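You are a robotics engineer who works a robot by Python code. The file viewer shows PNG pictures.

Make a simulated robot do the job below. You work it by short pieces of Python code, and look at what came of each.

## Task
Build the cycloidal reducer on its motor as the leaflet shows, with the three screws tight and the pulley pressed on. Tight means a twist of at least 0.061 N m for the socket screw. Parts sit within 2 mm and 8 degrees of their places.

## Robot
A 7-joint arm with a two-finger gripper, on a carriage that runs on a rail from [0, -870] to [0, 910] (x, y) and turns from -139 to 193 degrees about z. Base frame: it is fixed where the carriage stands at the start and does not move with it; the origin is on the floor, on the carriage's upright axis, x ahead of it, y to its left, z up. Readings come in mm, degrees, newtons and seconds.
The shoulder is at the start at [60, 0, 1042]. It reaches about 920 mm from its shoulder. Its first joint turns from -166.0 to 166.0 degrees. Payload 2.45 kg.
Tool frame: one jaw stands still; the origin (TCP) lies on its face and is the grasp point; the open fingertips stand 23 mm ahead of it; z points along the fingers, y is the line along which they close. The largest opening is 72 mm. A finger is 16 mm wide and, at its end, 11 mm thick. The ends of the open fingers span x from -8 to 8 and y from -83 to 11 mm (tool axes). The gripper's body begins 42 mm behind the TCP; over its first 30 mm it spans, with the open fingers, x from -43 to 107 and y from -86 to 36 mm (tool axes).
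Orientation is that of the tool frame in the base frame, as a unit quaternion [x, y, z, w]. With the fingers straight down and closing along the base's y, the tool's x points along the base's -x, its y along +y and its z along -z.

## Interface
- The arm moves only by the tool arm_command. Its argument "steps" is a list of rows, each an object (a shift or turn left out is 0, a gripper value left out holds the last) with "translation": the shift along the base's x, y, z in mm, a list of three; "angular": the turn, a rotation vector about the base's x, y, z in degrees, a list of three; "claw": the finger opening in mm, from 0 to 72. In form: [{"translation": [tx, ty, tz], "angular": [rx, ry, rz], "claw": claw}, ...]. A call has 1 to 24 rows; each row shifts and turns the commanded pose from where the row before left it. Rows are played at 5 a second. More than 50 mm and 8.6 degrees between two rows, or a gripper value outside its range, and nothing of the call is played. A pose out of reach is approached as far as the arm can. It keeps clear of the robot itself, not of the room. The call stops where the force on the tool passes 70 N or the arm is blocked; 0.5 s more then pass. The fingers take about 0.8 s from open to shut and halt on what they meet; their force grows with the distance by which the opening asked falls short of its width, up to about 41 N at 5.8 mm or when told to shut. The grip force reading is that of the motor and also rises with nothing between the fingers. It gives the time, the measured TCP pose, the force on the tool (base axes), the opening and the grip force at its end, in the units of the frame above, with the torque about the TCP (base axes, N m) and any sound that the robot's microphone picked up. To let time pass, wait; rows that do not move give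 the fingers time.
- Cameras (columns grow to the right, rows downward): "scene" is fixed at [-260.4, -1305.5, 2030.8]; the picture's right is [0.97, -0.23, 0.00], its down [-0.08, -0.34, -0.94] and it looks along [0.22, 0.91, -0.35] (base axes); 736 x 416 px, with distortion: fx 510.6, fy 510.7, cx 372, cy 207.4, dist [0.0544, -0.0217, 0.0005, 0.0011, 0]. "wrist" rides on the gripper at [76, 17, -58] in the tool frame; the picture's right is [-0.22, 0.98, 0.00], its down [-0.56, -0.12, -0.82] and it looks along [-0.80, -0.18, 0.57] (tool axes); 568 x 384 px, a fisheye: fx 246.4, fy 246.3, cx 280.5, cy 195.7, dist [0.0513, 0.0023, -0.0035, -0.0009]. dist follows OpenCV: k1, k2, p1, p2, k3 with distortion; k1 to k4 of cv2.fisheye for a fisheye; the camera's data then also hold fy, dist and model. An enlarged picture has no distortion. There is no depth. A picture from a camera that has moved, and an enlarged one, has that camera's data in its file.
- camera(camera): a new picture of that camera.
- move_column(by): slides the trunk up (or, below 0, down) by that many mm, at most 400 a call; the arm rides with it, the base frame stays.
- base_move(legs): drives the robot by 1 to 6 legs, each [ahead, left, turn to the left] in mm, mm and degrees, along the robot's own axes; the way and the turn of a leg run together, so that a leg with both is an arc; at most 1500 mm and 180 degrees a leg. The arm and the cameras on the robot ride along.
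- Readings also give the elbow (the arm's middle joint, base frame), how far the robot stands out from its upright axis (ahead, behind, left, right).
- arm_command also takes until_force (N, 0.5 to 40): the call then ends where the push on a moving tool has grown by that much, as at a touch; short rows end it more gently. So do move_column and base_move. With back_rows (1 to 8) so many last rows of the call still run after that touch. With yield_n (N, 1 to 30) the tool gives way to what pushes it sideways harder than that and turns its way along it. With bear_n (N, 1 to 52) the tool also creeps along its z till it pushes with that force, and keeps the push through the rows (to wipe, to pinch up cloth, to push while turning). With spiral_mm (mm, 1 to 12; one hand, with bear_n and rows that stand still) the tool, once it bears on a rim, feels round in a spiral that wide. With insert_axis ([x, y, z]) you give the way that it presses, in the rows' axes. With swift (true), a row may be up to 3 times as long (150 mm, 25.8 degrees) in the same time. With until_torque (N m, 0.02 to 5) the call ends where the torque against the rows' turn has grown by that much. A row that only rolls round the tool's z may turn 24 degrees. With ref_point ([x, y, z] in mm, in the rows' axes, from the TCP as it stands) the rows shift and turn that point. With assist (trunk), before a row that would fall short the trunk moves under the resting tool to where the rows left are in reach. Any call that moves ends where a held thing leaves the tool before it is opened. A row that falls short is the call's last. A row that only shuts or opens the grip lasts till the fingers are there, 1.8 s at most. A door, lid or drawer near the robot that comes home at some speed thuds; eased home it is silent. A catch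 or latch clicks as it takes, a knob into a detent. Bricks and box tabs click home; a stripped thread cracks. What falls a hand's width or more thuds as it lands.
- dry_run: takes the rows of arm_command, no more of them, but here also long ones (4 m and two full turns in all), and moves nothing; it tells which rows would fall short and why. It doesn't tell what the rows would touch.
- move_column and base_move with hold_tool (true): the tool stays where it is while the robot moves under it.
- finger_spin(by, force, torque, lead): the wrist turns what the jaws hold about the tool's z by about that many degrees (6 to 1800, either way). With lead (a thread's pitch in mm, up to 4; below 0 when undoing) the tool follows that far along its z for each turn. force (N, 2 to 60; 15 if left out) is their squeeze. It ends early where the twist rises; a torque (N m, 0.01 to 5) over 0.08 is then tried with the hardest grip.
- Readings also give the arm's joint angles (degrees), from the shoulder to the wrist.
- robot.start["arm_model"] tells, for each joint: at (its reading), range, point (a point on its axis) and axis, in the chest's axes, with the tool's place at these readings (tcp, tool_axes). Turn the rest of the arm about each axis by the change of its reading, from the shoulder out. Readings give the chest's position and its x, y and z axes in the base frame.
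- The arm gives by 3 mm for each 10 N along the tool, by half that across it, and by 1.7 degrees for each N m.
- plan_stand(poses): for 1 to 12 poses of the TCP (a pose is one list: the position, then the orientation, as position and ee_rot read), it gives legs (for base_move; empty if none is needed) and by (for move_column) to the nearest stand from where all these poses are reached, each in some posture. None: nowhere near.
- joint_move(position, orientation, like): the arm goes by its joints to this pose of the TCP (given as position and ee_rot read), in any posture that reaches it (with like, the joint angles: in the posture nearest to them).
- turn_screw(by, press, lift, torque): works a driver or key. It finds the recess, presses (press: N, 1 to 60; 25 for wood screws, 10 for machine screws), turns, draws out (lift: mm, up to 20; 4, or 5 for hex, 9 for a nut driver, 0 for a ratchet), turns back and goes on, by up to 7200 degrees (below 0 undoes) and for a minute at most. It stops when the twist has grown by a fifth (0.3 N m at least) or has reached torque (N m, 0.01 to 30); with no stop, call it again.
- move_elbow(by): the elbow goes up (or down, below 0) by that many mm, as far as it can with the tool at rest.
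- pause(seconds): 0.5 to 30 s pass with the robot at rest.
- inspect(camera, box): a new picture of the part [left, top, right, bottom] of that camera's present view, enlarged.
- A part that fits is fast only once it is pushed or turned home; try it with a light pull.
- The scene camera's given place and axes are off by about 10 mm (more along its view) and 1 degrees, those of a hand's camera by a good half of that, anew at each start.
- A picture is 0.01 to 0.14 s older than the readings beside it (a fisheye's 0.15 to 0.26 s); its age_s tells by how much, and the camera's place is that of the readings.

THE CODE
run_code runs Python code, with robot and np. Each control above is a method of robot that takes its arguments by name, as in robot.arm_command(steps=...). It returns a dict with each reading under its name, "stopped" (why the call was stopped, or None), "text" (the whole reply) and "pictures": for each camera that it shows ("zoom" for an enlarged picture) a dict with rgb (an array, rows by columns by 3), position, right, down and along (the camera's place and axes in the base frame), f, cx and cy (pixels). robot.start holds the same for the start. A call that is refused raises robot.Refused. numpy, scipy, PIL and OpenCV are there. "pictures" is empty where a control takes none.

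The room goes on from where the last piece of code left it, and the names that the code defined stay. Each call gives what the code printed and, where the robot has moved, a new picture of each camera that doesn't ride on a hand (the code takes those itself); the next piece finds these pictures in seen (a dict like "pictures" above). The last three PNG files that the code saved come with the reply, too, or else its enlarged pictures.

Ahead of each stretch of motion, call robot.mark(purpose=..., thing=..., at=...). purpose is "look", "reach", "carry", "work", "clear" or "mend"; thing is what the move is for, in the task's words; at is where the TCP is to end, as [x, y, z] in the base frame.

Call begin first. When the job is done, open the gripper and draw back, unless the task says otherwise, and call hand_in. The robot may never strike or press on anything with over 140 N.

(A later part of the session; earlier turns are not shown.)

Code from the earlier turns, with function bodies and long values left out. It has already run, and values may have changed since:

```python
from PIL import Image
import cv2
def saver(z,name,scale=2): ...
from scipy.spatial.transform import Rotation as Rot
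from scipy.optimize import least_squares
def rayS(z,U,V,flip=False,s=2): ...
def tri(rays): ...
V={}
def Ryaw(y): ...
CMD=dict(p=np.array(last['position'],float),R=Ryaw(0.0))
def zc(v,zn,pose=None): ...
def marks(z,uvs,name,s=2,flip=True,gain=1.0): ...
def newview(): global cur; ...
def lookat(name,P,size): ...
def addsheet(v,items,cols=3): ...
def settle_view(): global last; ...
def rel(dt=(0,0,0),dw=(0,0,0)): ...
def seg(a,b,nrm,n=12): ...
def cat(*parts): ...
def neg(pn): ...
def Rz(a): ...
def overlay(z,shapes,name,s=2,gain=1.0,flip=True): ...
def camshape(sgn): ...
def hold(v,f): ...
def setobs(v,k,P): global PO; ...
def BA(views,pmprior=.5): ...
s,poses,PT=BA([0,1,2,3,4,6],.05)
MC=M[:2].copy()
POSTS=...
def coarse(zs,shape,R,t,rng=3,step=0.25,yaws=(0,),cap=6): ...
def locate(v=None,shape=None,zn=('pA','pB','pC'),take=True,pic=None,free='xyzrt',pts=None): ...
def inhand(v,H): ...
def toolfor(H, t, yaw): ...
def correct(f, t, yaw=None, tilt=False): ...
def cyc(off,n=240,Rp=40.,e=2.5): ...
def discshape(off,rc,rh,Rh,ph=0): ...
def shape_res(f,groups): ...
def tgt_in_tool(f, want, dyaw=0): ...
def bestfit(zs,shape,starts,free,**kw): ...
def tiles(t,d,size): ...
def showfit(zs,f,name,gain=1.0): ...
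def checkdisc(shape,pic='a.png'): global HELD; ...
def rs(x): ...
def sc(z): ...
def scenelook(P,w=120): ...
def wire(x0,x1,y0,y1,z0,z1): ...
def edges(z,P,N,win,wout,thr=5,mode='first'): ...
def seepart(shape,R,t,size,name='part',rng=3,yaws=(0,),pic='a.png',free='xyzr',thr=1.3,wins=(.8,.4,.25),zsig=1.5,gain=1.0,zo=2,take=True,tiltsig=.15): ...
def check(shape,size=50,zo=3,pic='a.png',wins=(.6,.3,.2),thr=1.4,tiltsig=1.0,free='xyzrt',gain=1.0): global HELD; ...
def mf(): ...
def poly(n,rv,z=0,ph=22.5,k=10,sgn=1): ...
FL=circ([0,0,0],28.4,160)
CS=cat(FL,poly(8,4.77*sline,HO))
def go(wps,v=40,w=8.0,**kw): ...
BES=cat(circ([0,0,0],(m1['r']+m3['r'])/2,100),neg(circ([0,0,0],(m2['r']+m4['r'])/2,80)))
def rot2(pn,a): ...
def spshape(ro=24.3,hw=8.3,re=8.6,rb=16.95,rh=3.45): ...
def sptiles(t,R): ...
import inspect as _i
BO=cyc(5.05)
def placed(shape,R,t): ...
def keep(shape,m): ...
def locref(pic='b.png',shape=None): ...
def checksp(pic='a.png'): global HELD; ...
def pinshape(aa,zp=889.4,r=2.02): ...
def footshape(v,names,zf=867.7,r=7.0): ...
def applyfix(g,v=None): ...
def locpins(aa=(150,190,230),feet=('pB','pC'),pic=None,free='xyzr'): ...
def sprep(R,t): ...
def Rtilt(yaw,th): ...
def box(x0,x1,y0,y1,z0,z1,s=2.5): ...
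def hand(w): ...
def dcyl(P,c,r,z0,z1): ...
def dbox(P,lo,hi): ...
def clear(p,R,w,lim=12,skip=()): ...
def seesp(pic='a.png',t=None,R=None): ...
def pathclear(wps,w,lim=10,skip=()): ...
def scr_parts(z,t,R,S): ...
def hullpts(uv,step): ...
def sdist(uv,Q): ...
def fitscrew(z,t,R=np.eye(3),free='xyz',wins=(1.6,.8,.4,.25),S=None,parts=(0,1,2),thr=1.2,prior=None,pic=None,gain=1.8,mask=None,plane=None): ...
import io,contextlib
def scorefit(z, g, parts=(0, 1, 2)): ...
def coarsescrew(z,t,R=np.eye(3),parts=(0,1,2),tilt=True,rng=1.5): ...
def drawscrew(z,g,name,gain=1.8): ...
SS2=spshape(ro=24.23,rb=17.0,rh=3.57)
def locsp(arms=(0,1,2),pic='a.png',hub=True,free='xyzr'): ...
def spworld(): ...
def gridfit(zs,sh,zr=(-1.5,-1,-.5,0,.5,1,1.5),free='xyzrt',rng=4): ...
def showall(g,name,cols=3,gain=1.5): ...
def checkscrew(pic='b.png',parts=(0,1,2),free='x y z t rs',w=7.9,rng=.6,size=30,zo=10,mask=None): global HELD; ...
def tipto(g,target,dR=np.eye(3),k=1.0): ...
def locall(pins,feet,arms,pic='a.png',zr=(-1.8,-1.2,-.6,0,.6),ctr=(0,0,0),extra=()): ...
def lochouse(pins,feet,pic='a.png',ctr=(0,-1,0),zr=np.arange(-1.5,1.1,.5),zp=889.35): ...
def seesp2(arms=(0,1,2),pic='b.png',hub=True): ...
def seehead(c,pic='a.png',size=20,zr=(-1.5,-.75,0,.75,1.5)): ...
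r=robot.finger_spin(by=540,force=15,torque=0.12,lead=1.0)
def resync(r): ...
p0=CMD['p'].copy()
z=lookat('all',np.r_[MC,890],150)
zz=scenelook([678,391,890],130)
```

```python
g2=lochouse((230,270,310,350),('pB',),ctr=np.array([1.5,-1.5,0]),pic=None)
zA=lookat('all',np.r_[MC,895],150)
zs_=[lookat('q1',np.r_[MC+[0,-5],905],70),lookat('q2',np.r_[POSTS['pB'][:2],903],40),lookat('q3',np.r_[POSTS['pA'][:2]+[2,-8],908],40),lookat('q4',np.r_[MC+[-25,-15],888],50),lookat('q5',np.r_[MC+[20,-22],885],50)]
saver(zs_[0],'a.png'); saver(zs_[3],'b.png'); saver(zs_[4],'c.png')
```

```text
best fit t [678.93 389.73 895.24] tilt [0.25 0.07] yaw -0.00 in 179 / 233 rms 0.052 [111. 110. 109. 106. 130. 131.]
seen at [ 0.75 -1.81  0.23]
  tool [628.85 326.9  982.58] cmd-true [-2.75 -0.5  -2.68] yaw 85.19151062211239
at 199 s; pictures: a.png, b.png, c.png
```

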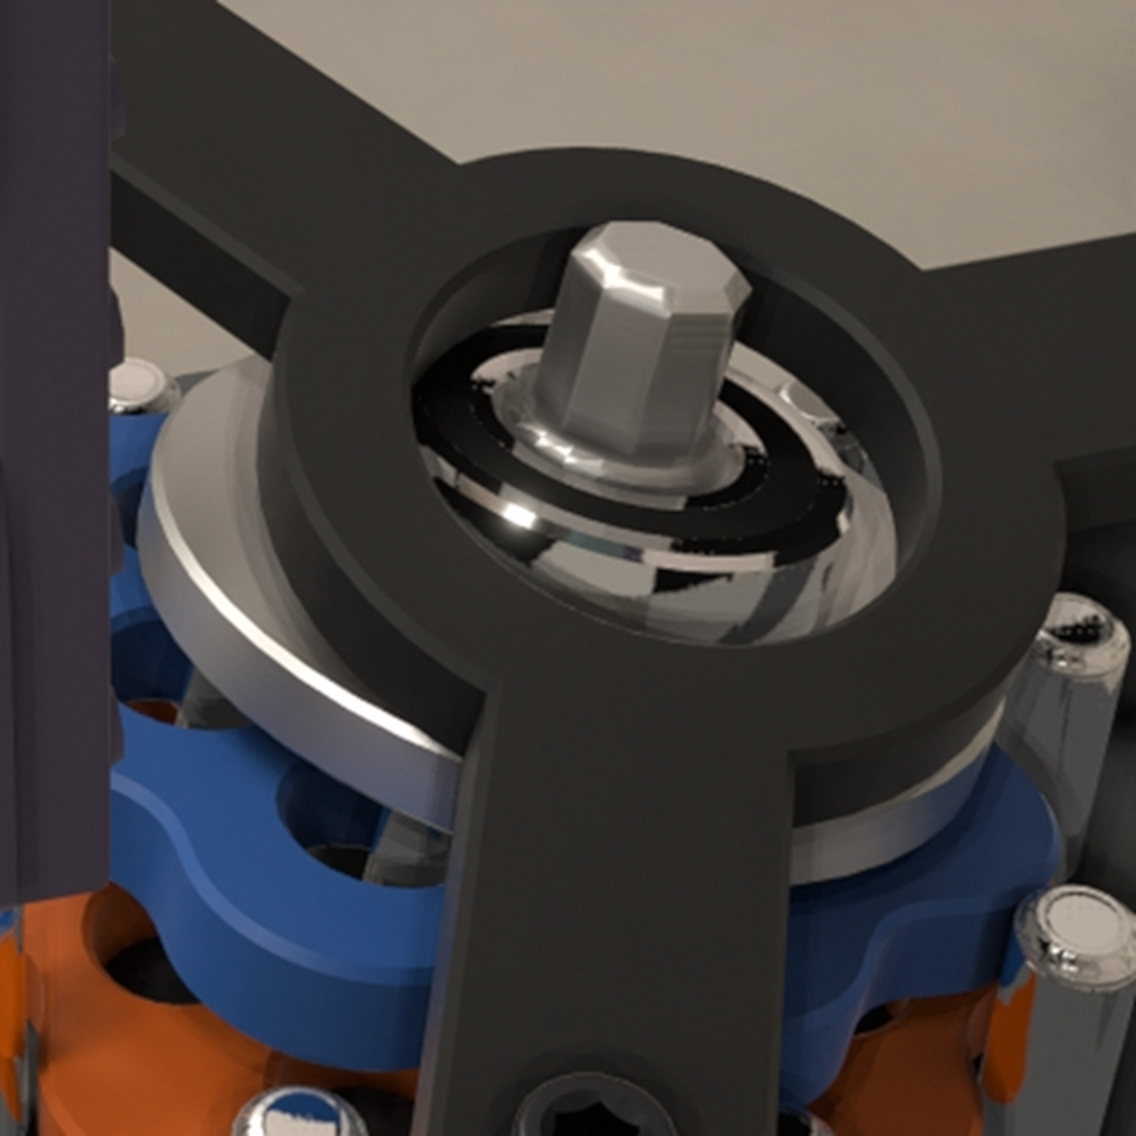

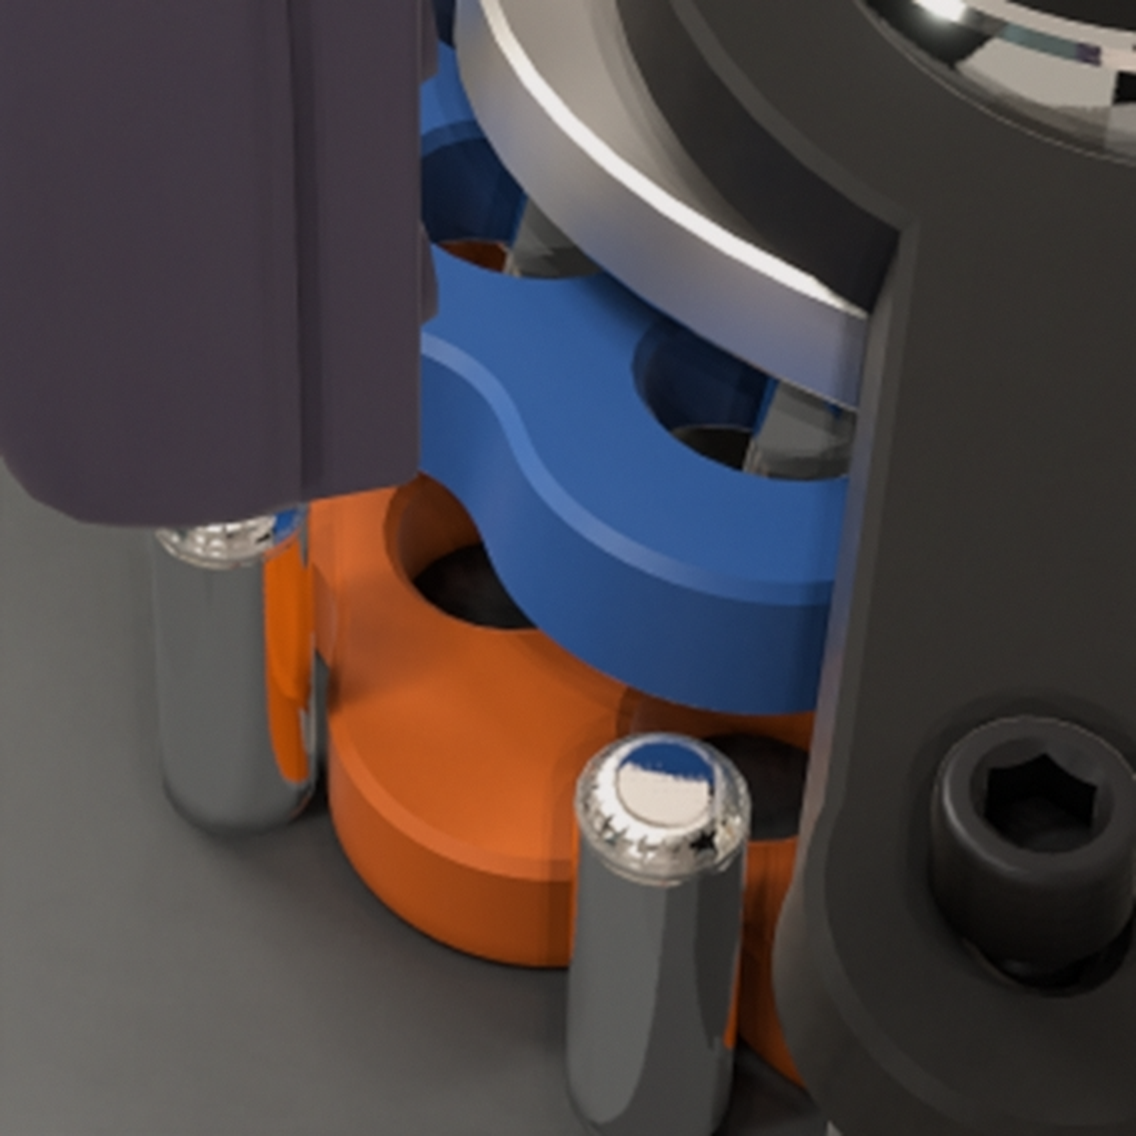

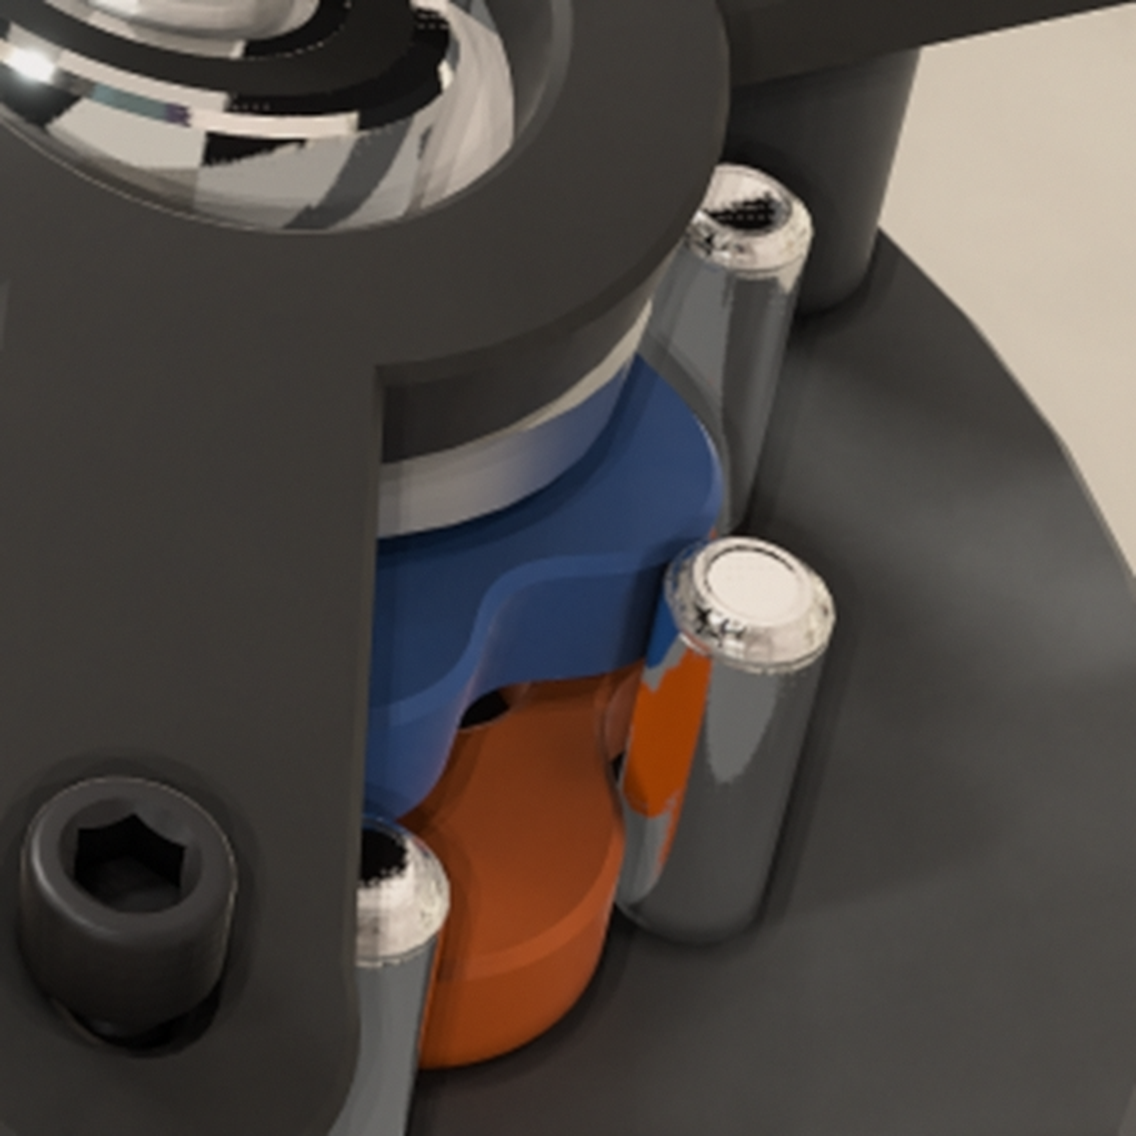

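```python
zsn=scenelook([678,391,890],130)
def T2(U1,V1,U2,V2): return tri([rayS(zA,U1,V1,True),rayS(zsn,U2,V2)])
print('hole A',T2(963,354,1129,270)); print('screw',T2(590,748,790,492)); print('stub',T2(622,343,810,236)); print('pin230',T2(451,746,672,543)); print('pin310',T2(817,650,984,503))
# spider: hole A, hub centre and hole B rays plus known lengths
def pnp(model,rays,R0,t0):
    def f(x):
        P=np.array(model)@(Rot.from_rotvec(x[:3]).as_matrix()@R0).T+t0+x[3:]
        return np.concatenate([np.cross(p-o,d) for p,(o,d) in zip(P,rays)])
    s=least_squares(f,np.zeros(6)); print('pnp res',np.abs(s.fun).max()); return Rot.from_rotvec(s.x[:3]).as_matrix()@R0,t0+s.x[3:]
q1=zs_[0]
jn=lambda a:[24.23*np.cos(np.radians(a)),24.23*np.sin(np.radians(a)),0]
da=np.degrees(np.arcsin(8.3/24.23))
model=[[55,0,0],jn(-da),jn(da),jn(120-da),jn(120+da),jn(240-da),jn(240+da),[-27.5,47.63,0]]
rays=[rayS(zA,963,354,True),rayS(q1,1052,460,True),rayS(q1,922,271,True),rayS(q1,460,165,True),rayS(q1,303,290,True),rayS(q1,500,686,True),rayS(q1,785,748,True),rayS(zsn,526,105)]
Rs_,ts_=pnp(model,rays,Rz(5),np.r_[MC,918])
zq=zs_[:3]
fsp=bestfit(zq,SS2,[(Rs_,ts_)],'xyzrt',wins=(1.2,.8,.5,.3),thr=1.2); showall(fsp,'a.png')
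for i in range(3): print('hole',i,fsp['t']+fsp['R']@Rz(120*i)@[55,0,0])
print('normal',fsp['R'][:,2])
```

```text
hole A (array([738.52, 383.68, 915.81]), [2.34, 2.34])
screw (array([663.32, 344.8 , 907.01]), [0.86, 0.86])
stub (array([704.48, 420.73, 902.  ]), [1.53, 1.53])
pin230 (array([655.72, 365.95, 885.67]), [0.67, 0.67])
pin310 (array([707.34, 363.4 , 888.5 ]), [1.55, 1.55])
pnp res 1.1982138512199043
best fit t [685.94 386.59 913.16] tilt [11.82  3.41] yaw 2.17 in 378 / 390 rms 0.038 [317.]
hole 0 [740.8  388.67 909.89]
hole 1 [657.32 432.16 924.53]
hole 2 [659.69 338.94 905.06]
normal [ 0.07 -0.2   0.98]
at 199 s; pictures: a.png
```

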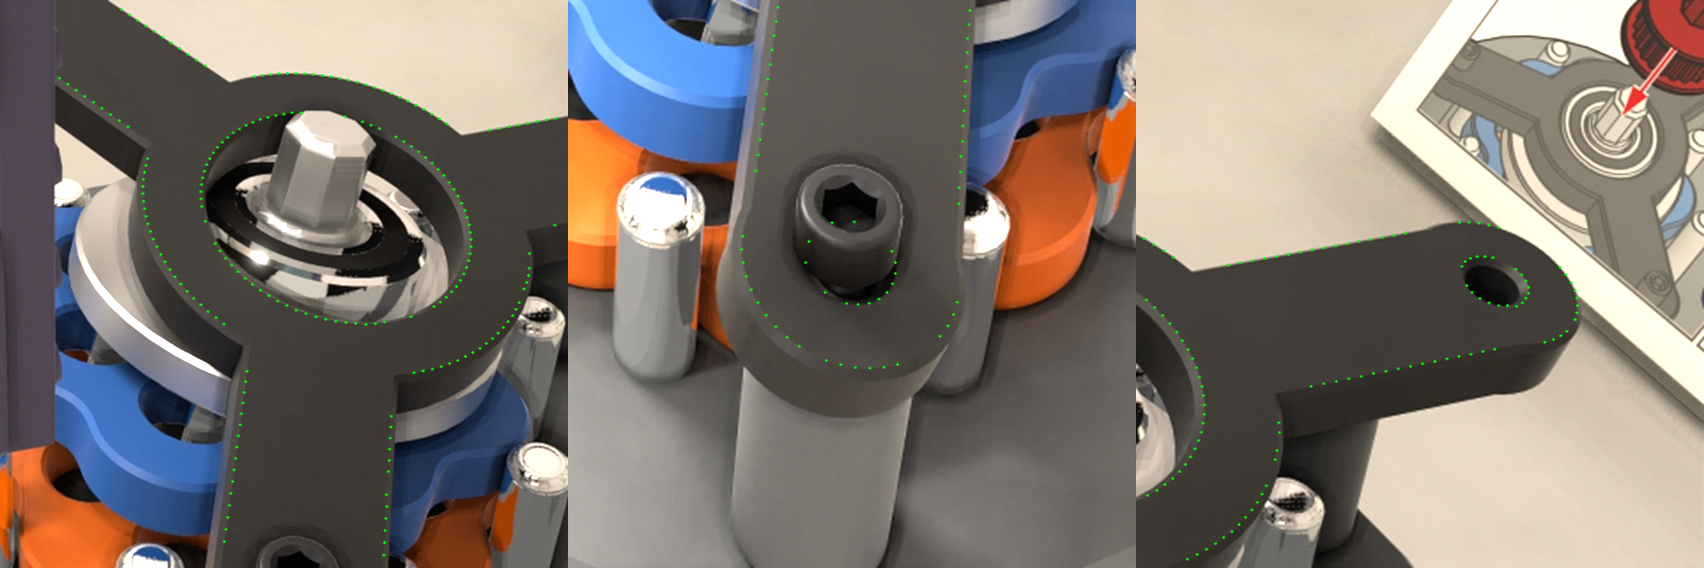

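```python
hp=seehead(np.r_[POSTS['pB'][:2],911.0],pic=None)
def multi(zq,shape,R0,t0,n=60,st=(3,3,3),sr=(6,6,0),free='xyzt',seed=0,wins=(1.5,1,.6,.3),thr=1.5):
    rs=np.random.RandomState(seed); starts=[]
    for i in range(n):
        R=Rot.from_rotvec(rs.uniform(-1,1,3)*sr,degrees=True).as_matrix()@R0; t=np.array(t0)+rs.uniform(-1,1,3)*st
        starts.append(coarse(zq,shape,R,t,4,.5))
    with contextlib.redirect_stdout(io.StringIO()): g=bestfit(zq,shape,starts,free,wins=wins,thr=thr)
    print('t',g['t'],'euler',Rot.from_matrix(g['R']).as_euler('xyz',degrees=True),'n',g['R'][:,2],g['ok'].sum(),len(g['e'])); return g
BE2=(BES[0]+[0,0,9.1],BES[1])
CAR=cat(FL,BE2,keep(CS,CS[0][:,2]>10))
fc=multi([q1],CAR,Rot.from_rotvec([-3,10,0],degrees=True).as_matrix(),[681,391,899],n=30,sr=(6,6,12),free='xyzrt'); marks(q1,fc['uv'],'a.png',gain=1.3)
zq=[zs_[3],zs_[4]]
fbl=multi(zq,BO,Rot.from_rotvec([0,8,0],degrees=True).as_matrix()@Rz(23),[679,393,892],n=30,sr=(6,5,8),free='xyzrt'); showall(fbl,'b.png',2)
```

```text
head top [659.48 339.8  911.3 ] off axis [-0.08  0.05] r 2.76 frac 0.90 in tool [-15.72 -29.18  71.33]
t [684.53 393.88 897.51] euler [-6.27 13.77 -0.78] n [0.24 0.11 0.97] 180 282
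t [680.07 394.4  891.59] euler [ 1.66  9.56 23.35] n [0.16 0.04 0.99] 59 70
at 199 s; pictures: a.png, b.png
```

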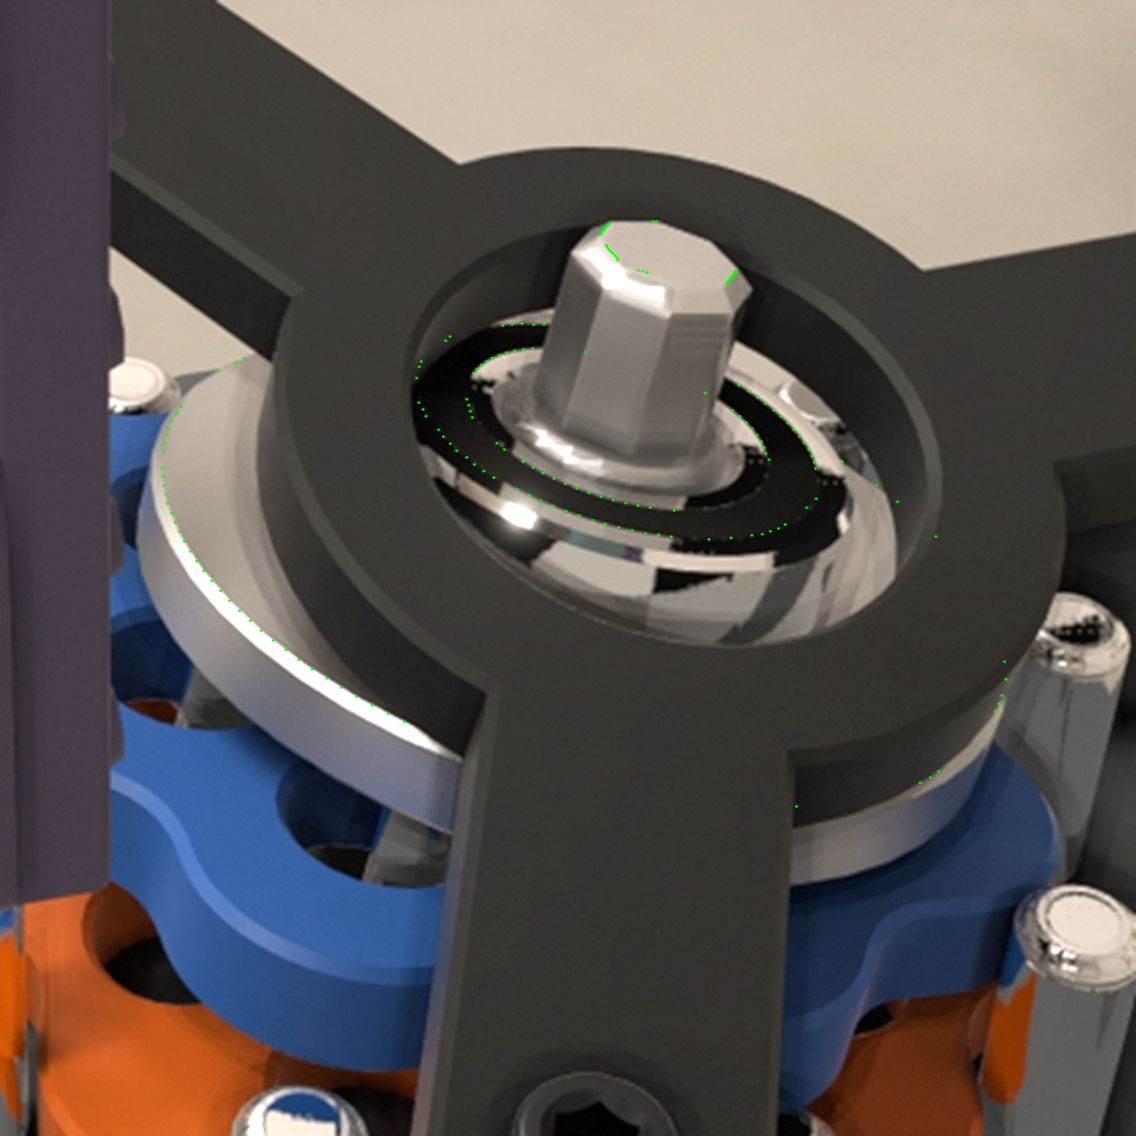

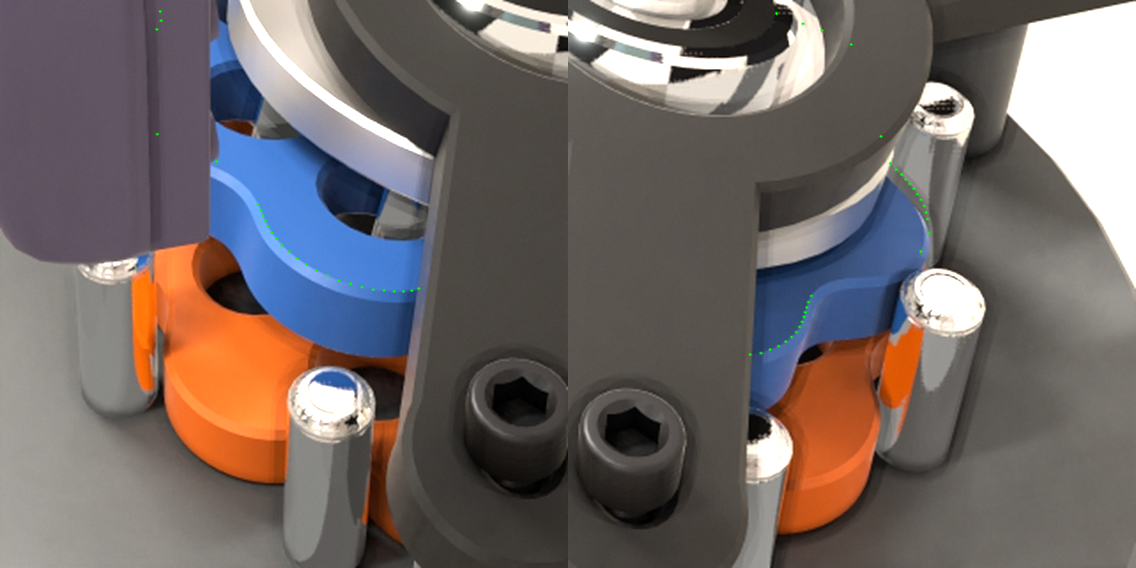

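```python
print({k:np.round(v,1) for k,v in PT.items()})
names=[k for k,v in globals().items() if not k.startswith('_') and not callable(v) and not isinstance(v,type(np))]
print(names)
for nm in ('DS','BS','CS'):
    S=globals()[nm]; r=np.hypot(S[0][:,0],S[0][:,1]); print(nm,len(r),np.unique(np.round(S[0][:,2],2)),np.histogram(r,bins=np.arange(0,42,2))[0])
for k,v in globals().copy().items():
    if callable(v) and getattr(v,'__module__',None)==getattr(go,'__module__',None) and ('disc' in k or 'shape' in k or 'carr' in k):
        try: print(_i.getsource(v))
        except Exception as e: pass
print({v:list(V[v]['z'].keys()) for v in V if v<47})
```

```text
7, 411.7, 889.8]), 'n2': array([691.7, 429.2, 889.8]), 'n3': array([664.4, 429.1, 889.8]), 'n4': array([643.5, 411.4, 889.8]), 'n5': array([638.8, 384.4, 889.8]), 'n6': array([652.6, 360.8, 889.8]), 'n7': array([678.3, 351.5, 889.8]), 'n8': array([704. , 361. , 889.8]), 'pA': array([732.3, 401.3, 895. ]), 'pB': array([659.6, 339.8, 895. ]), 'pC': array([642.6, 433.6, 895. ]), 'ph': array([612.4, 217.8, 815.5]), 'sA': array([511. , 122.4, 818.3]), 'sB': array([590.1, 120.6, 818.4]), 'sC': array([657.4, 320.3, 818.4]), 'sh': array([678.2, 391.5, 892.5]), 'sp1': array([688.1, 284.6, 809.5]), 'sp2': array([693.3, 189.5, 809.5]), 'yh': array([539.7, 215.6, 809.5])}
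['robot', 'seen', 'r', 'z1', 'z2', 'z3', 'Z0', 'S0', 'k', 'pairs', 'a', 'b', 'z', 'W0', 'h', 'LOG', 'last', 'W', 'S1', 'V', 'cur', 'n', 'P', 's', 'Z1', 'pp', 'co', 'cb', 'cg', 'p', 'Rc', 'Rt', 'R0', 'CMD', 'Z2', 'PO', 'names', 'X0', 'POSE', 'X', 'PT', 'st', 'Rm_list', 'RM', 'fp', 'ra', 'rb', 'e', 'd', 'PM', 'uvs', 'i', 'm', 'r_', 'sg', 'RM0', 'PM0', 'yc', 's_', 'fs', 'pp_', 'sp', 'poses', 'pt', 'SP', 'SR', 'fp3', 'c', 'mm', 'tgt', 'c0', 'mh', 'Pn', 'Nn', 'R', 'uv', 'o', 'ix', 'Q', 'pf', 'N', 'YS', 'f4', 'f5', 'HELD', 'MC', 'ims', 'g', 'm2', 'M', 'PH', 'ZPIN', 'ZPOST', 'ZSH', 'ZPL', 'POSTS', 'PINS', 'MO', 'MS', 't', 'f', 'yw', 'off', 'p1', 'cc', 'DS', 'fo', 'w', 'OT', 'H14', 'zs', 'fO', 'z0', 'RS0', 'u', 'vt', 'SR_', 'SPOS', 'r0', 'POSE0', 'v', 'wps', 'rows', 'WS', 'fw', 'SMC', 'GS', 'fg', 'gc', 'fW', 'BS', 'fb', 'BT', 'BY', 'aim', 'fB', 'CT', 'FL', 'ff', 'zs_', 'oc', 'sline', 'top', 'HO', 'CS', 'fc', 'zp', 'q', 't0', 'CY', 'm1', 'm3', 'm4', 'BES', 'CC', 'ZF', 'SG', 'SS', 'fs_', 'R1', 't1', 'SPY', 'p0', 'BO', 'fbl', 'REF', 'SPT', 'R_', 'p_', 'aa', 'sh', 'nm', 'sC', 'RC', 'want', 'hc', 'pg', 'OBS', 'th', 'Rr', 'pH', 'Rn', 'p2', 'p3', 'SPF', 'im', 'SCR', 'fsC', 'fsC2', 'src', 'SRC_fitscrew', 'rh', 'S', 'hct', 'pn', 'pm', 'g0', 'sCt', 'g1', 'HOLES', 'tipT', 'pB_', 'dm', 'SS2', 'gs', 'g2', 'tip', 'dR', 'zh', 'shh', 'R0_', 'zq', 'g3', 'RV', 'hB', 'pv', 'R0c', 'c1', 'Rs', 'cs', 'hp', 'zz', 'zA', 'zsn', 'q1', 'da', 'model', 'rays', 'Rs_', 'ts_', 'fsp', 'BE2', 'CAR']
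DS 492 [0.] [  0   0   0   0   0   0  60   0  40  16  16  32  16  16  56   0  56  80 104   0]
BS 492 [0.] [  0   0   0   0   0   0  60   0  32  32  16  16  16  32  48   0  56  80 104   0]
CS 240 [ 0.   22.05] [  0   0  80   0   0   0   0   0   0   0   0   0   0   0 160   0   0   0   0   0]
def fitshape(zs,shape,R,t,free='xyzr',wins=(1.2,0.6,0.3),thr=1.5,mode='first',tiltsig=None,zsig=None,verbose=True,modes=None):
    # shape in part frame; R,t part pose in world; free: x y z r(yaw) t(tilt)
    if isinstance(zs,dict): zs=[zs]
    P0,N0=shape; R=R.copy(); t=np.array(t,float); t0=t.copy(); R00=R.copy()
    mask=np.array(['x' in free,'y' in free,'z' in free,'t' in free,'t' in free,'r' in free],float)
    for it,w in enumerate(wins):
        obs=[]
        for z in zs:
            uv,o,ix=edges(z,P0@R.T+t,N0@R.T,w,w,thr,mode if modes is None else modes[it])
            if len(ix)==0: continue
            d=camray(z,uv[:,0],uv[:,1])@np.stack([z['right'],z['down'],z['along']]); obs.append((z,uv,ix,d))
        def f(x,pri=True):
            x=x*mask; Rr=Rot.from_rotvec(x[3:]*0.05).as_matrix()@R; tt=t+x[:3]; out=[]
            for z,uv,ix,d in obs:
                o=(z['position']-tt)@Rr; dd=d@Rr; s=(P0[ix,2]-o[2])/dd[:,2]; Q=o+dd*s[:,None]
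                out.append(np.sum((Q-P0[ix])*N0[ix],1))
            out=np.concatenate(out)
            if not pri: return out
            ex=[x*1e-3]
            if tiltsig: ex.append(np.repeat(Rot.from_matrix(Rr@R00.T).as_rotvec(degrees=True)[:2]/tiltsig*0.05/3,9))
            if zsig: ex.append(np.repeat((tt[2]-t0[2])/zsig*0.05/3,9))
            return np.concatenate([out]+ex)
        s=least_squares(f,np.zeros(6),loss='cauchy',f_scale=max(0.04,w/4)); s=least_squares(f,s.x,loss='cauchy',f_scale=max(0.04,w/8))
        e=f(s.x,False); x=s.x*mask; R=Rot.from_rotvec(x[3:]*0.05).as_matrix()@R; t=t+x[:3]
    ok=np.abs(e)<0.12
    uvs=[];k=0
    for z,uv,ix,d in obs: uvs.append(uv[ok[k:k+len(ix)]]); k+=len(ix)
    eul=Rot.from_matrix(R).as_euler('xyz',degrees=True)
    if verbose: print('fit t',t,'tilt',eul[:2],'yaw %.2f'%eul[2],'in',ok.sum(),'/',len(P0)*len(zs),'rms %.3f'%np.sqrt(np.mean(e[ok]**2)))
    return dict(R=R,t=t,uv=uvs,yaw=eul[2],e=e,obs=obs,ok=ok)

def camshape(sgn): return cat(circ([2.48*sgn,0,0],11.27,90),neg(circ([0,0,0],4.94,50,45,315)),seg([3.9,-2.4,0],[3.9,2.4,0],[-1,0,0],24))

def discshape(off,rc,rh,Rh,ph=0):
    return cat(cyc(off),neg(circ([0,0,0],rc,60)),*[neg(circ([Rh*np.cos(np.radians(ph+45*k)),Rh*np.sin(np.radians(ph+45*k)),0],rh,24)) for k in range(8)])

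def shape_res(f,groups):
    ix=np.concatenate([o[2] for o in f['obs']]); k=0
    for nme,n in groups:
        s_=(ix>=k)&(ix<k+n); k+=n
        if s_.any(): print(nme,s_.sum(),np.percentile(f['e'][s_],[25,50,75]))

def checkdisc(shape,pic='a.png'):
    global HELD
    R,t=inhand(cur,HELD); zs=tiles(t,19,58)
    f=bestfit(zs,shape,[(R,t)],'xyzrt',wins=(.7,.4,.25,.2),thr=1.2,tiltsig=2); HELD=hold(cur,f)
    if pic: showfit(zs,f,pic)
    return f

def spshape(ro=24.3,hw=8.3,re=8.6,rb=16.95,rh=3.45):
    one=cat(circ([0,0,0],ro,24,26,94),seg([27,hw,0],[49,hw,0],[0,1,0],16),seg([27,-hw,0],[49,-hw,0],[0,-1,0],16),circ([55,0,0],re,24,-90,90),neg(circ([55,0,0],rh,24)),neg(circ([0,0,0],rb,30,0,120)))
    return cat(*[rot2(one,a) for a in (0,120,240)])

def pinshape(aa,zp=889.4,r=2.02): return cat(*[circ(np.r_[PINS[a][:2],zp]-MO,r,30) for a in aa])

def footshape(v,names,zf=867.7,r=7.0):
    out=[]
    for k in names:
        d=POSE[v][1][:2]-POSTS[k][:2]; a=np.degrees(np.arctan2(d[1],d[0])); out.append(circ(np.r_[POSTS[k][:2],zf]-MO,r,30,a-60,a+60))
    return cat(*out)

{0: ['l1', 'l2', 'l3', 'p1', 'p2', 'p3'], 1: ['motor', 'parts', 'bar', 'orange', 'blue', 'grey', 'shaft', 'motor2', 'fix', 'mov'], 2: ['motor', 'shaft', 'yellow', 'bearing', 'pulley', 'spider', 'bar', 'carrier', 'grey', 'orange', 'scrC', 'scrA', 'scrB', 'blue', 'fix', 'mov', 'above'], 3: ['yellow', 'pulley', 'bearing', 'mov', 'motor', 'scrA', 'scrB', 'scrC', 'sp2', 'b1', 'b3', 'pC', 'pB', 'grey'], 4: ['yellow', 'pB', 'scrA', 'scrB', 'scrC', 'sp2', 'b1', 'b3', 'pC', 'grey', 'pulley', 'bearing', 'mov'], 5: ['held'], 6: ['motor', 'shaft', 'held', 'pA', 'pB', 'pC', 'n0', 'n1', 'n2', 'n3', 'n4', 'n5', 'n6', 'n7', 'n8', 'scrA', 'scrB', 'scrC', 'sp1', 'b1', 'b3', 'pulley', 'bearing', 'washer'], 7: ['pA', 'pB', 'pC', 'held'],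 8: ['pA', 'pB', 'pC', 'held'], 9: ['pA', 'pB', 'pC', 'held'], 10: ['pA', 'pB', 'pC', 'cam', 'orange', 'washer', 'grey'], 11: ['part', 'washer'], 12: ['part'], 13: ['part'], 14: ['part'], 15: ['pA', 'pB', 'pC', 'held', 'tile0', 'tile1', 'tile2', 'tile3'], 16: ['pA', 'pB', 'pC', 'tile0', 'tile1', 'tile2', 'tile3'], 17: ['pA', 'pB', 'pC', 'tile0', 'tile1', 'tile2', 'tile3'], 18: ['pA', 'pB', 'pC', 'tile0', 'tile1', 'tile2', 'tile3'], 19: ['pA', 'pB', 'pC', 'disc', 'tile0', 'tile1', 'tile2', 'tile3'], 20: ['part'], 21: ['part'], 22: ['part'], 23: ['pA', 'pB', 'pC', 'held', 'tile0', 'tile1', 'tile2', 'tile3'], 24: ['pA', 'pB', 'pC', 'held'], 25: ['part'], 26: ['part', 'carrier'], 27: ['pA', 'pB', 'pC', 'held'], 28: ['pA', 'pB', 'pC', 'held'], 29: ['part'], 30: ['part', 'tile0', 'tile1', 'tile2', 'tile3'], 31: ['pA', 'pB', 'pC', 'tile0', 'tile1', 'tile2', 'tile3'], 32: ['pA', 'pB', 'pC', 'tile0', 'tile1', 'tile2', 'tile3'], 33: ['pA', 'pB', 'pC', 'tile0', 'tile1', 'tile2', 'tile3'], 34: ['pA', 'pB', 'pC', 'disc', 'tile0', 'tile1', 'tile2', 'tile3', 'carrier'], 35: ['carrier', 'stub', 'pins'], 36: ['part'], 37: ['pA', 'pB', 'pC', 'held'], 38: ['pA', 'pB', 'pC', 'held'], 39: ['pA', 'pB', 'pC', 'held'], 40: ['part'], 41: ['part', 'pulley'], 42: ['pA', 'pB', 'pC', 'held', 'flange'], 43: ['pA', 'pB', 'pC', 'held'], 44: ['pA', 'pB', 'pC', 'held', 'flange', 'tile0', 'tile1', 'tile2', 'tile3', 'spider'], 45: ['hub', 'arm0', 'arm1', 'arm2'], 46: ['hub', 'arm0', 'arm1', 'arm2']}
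at 199 s; pictures: none, as the robot has not moved
```

```python
print({k:np.round(v,1).tolist() for k,v in PT.items() if not k.startswith('n')})
for nm in ('ZPIN','ZSH','ZPL','OT','BT','BY','CT','CY','ZF','zp'): print(nm,globals()[nm])
for nm in ('fO','fB','fW','fg'):
    g_=globals()[nm]; print(nm,g_['t']-np.r_[MC,0],g_['yaw'])
for nm in ('DS','BS'):
    S=globals()[nm]; print(nm,'rc',np.hypot(*S[0][240,:2]),'hole',S[0][300:324].mean(0),np.linalg.norm(S[0][300]-S[0][300:324].mean(0)))
ims=[zc(35,'carrier')['rgb'][::-1,::-1],zc(35,'pins')['rgb'][::-1,::-1],zc(34,'disc')['rgb'][::-1,::-1],zc(2,'carrier')['rgb'][::-1,::-1],zc(37,'held')['rgb'][::-1,::-1],zc(27,'held')['rgb'][::-1,::-1]]
ims=[cv2.resize(i,(568,568)) for i in ims]
Image.fromarray(np.vstack([np.hstack(ims[:3]),np.hstack(ims[3:])])).save('a.png')
```

```text
{'b1': [688.8, 83.4, 810.7], 'b3': [688.9, 19.4, 810.8], 'be': [581.8, 162.7, 810.6], 'gh': [602.8, 453.1, 809.4], 'pA': [732.3, 401.3, 895.0], 'pB': [659.6, 339.8, 895.0], 'pC': [642.6, 433.6, 895.0], 'ph': [612.4, 217.8, 815.5], 'sA': [511.0, 122.4, 818.3], 'sB': [590.1, 120.6, 818.4], 'sC': [657.4, 320.3, 818.4], 'sh': [678.2, 391.5, 892.5], 'sp1': [688.1, 284.6, 809.5], 'sp2': [693.3, 189.5, 809.5], 'yh': [539.7, 215.6, 809.5]}
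ZPIN 889.7681410135195
ZSH 892.4529872035289
ZPL 867.3
OT [678.03 389.19]
BT [678.23 394.14]
BY 23.118478593290412
CT [564.07 372.15 845.69]
CY 1.8
ZF 893.2010573226735
zp {'position': array([481.25, 349.91, 936.3 ]), 'right': array([-0.32,  0.95,  0.01]), 'down': array([0.54, 0.17, 0.82]), 'along': array([ 0.78,  0.27, -0.57]), 'f': 1489.6, 'cx': 359.9, 'cy': 1173.1, 'age_s': 0.223, 'rgb': array([[[106,  96,  85],
        [108,  98,  87],
        [107,  97,  85],
        ...,
        [ 99,  90,  80],
        [ 99,  89,  80],
        [ 98,  89,  80]],

       [[107,  97,  85],
        [108,  98,  86],
        [107,  98,  86],
        ...,
        [ 99,  90,  80],
        [ 98,  89,  79],
        [ 98,  88,  80]],

       [[107,  98,  86],
        [108,  98,  87],
        [109,  98,  87],
        ...,
        [ 99,  90,  79],
        [ 98,  89,  79],
        [ 98,  89,  80]],

       ...,

       [[115, 107, 100],
        [115, 107,  99],
        [117, 109, 101],
        ...,
        [139, 129, 121],
        [140, 131, 122],
        [140, 131, 122]],

       [[115, 107,  99],
        [116, 108, 101],
        [116, 108, 100],
        ...,
        [140, 131, 122],
        [139, 129, 120],
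        [140, 131, 122]],

       [[113, 106,  98],
        [115, 106,  99],
        [115, 106,  99],
        ...,
        [140, 131, 122],
        [139, 130, 121],
        [140, 131, 122]]], shape=(568, 568, 3), dtype=uint8)}
fO [ -0.32  -2.39 875.07] 2.7621387095823504
fB [  0.28   2.15 886.82] 23.495528375246305
fW [ -0.04  -0.26 879.67] 0.0
fg [-75.44  61.18 809.44] -95.56745434070633
DS rc 13.05 hole [23. -0.  0.] 6.719999999999999
BS rc 13.05 hole [21.25  8.8   0.  ] 6.719999999999999
at 199 s; pictures: a.png
```

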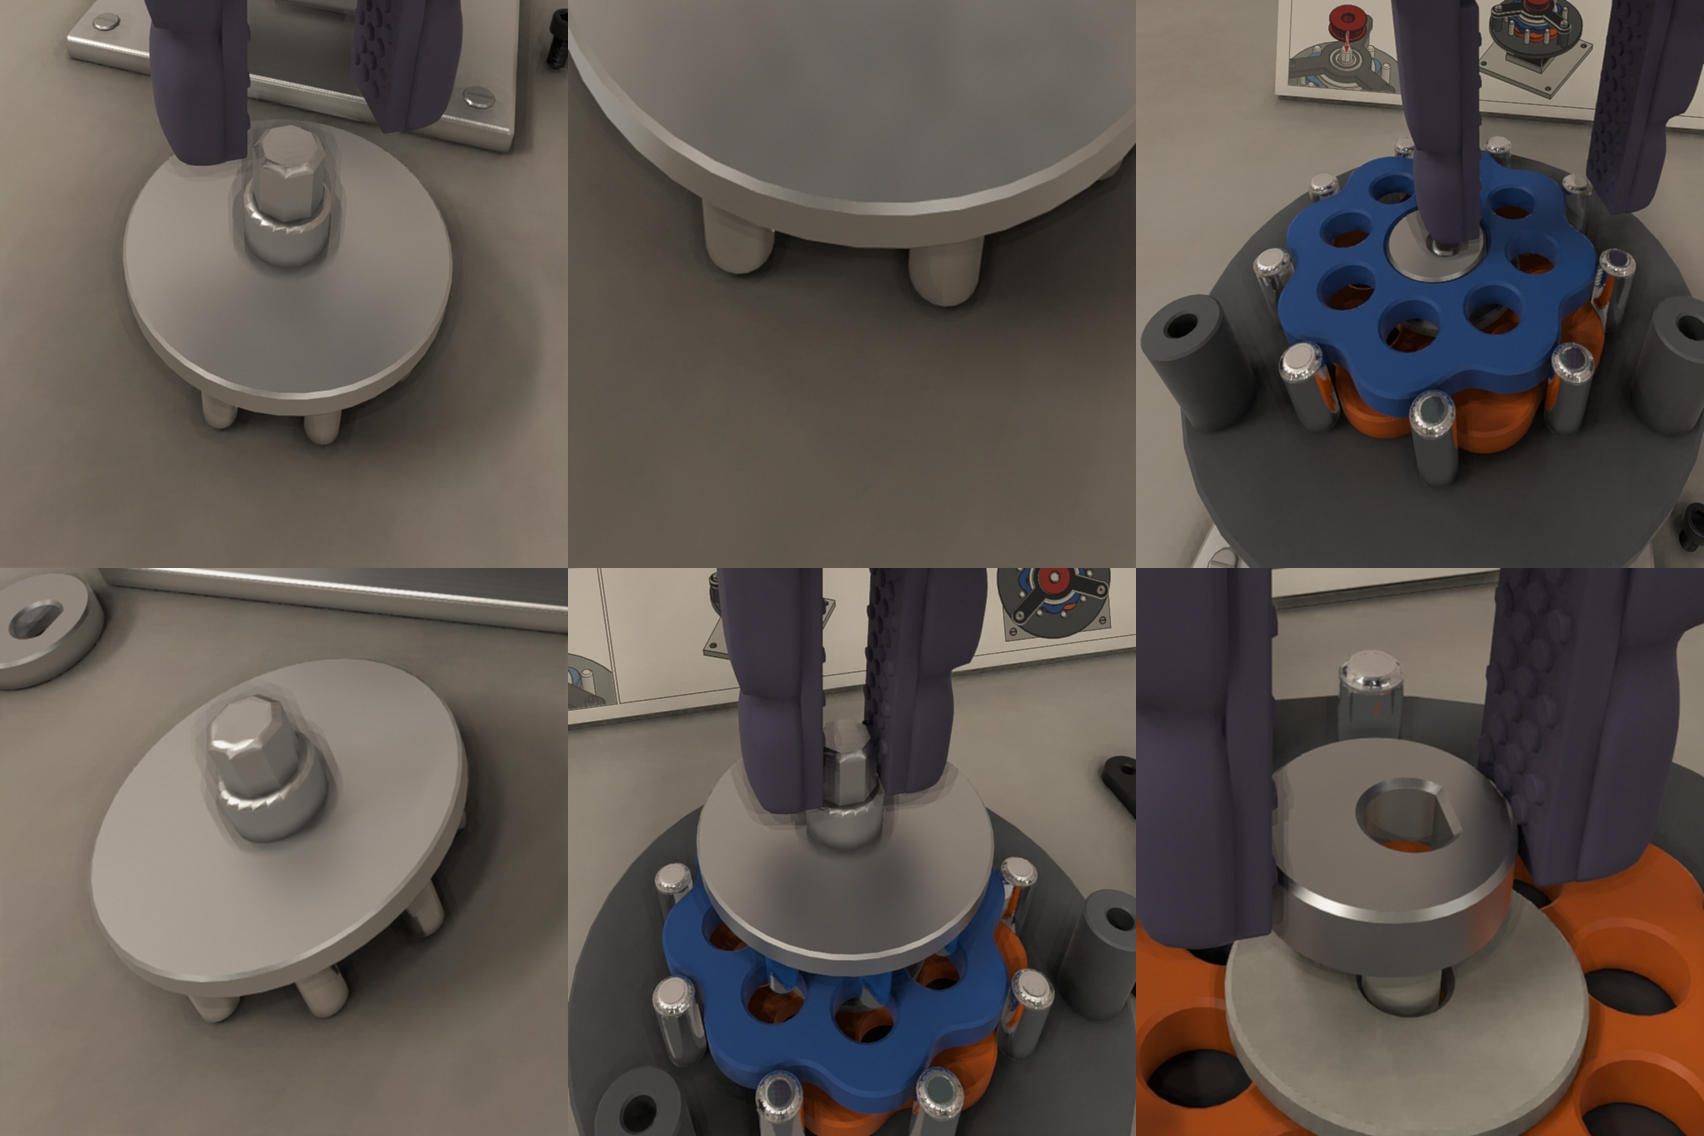

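```python
def spdist(P,R,t):
    Q=(P-t)@R; r=np.hypot(Q[:,0],Q[:,1]); d=np.maximum(r-25,16.3-r)
    for i in range(3):
        q=Q@Rz(120*i); s=np.clip(q[:,0],25,55); d=np.minimum(d,np.hypot(q[:,0]-s,q[:,1])-9.2+0*s)
    b=np.maximum(Q[:,2],-8-Q[:,2]); return np.where((d<0)&(b<0),np.maximum(d,b),np.hypot(np.maximum(d,0),np.maximum(b,0)))
FG=box(-8,8,-11.5,11,-5,22.75,1.5); tipg=box(-8,8,-9,9,22.75,22.75,.5); tipg=tipg[::2]
res=[]
for yw in (-15,-10,-5,0,5,10,20):
    R=Ryaw(yw)
    for x in np.arange(646,656,.5):
        for y in np.arange(384,400,1.):
            T=tipg@R.T+[x,y,0]; rel_=T[:,:2]-fc['t'][:2]; n=fc['R'][:,2]; zz_=fc['t'][2]-(rel_@n[:2])/n[2]
            rr=np.sqrt((rel_**2).sum(1)+(zz_-fc['t'][2])**2); on=rr<28.4
            if not on.any(): continue
            ztop=zz_[on].max(); dm=spdist(FG@R.T+[x,y,ztop+22.75],fsp['R'],fsp['t']).min()
            if dm>1.6: res.append((round(28.4-rr.min(),2),round(dm,1),yw,x,y,round(ztop,1)))
for r_ in sorted(res)[::-1][:10]: print(r_)
```

```text
(np.float64(3.69), np.float64(1.7), -15, np.float64(651.5), np.float64(395.0), np.float64(904.7))
(np.float64(3.68), np.float64(1.7), -15, np.float64(651.0), np.float64(393.0), np.float64(904.7))
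(np.float64(3.51), np.float64(1.7), -15, np.float64(650.5), np.float64(391.0), np.float64(904.8))
(np.float64(3.46), np.float64(2.0), -15, np.float64(651.0), np.float64(394.0), np.float64(904.7))
(np.float64(3.37), np.float64(1.9), -15, np.float64(650.5), np.float64(392.0), np.float64(904.7))
(np.float64(3.19), np.float64(2.2), -15, np.float64(651.0), np.float64(395.0), np.float64(904.7))
(np.float64(3.18), np.float64(2.2), -15, np.float64(650.5), np.float64(393.0), np.float64(904.7))
(np.float64(3.17), np.float64(1.6), -15, np.float64(650.0), np.float64(389.0), np.float64(904.8))
(np.float64(3.11), np.float64(1.9), -15, np.float64(650.0), np.float64(390.0), np.float64(904.7))
(np.float64(3.1), np.float64(1.7), -10, np.float64(651.0), np.float64(392.0), np.float64(904.8))
at 199 s; pictures: none, as the robot has not moved
```

```python
robot.mark(purpose='mend',thing='canted output carrier: press its raised rim back down',at=[644.,390.,916.])
off=np.array([-1.6,-0.5,-0.5])
ph_=np.array([649.5,393.5,904.7+22.75])+off
go([(np.array([636,362,975.]),35,1.0,25),(ph_+[-2,0,26],-15,1.0,20),(ph_+[-1,0,14],-15,1.0,12)])
settle_view()
g2=lochouse((150,190,230),('pB','pC'),pic=None)
q1=lookat('q1',np.r_[MC+[-18,0],897],70); saver(q1,'a.png')
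Image.fromarray(V[cur]['raw']['rgb'][::-1,::-1]).resize((1136,768),Image.LANCZOS).save('c.png')
```

```text
t 203.1 pos [648.8, 391.2, 942.7] rot [0.129, 0.992, 0.001, 0.0] F [-0.3, 0.2, -0.1] T [0.04, -0.03, 0.03] w 0.0 g 29.0 
  J [-5.7, 45.4, -4.9, 84.4, -11.2, 59.0, -1.4] stopped None
   ["joints allow a turn about the tool's z of: [270.0, -200.0]"]
  cmd [646.9  393.   940.95] read-cmd [ 1.9  -1.8   1.75]
view 63 read [648.7 391.3 942.7] cam [649.79 393.35 944.09] cmd [646.9  393.   940.95] rot-cmd [ 0.11 -0.01  0.18] [0.07 0.14 0.11]
best fit t [678.   391.03 896.08] tilt [ 0.46 -0.11] yaw 0.07 in 160 / 214 rms 0.045 [127. 124. 126. 127. 125. 124.]
seen at [-0.18 -0.51  1.06]
  tool [649.52 393.25 942.38] cmd-true [-2.62 -0.25 -1.43] yaw -14.921813243123117
at 204 s; pictures: scene, a.png, c.png
```

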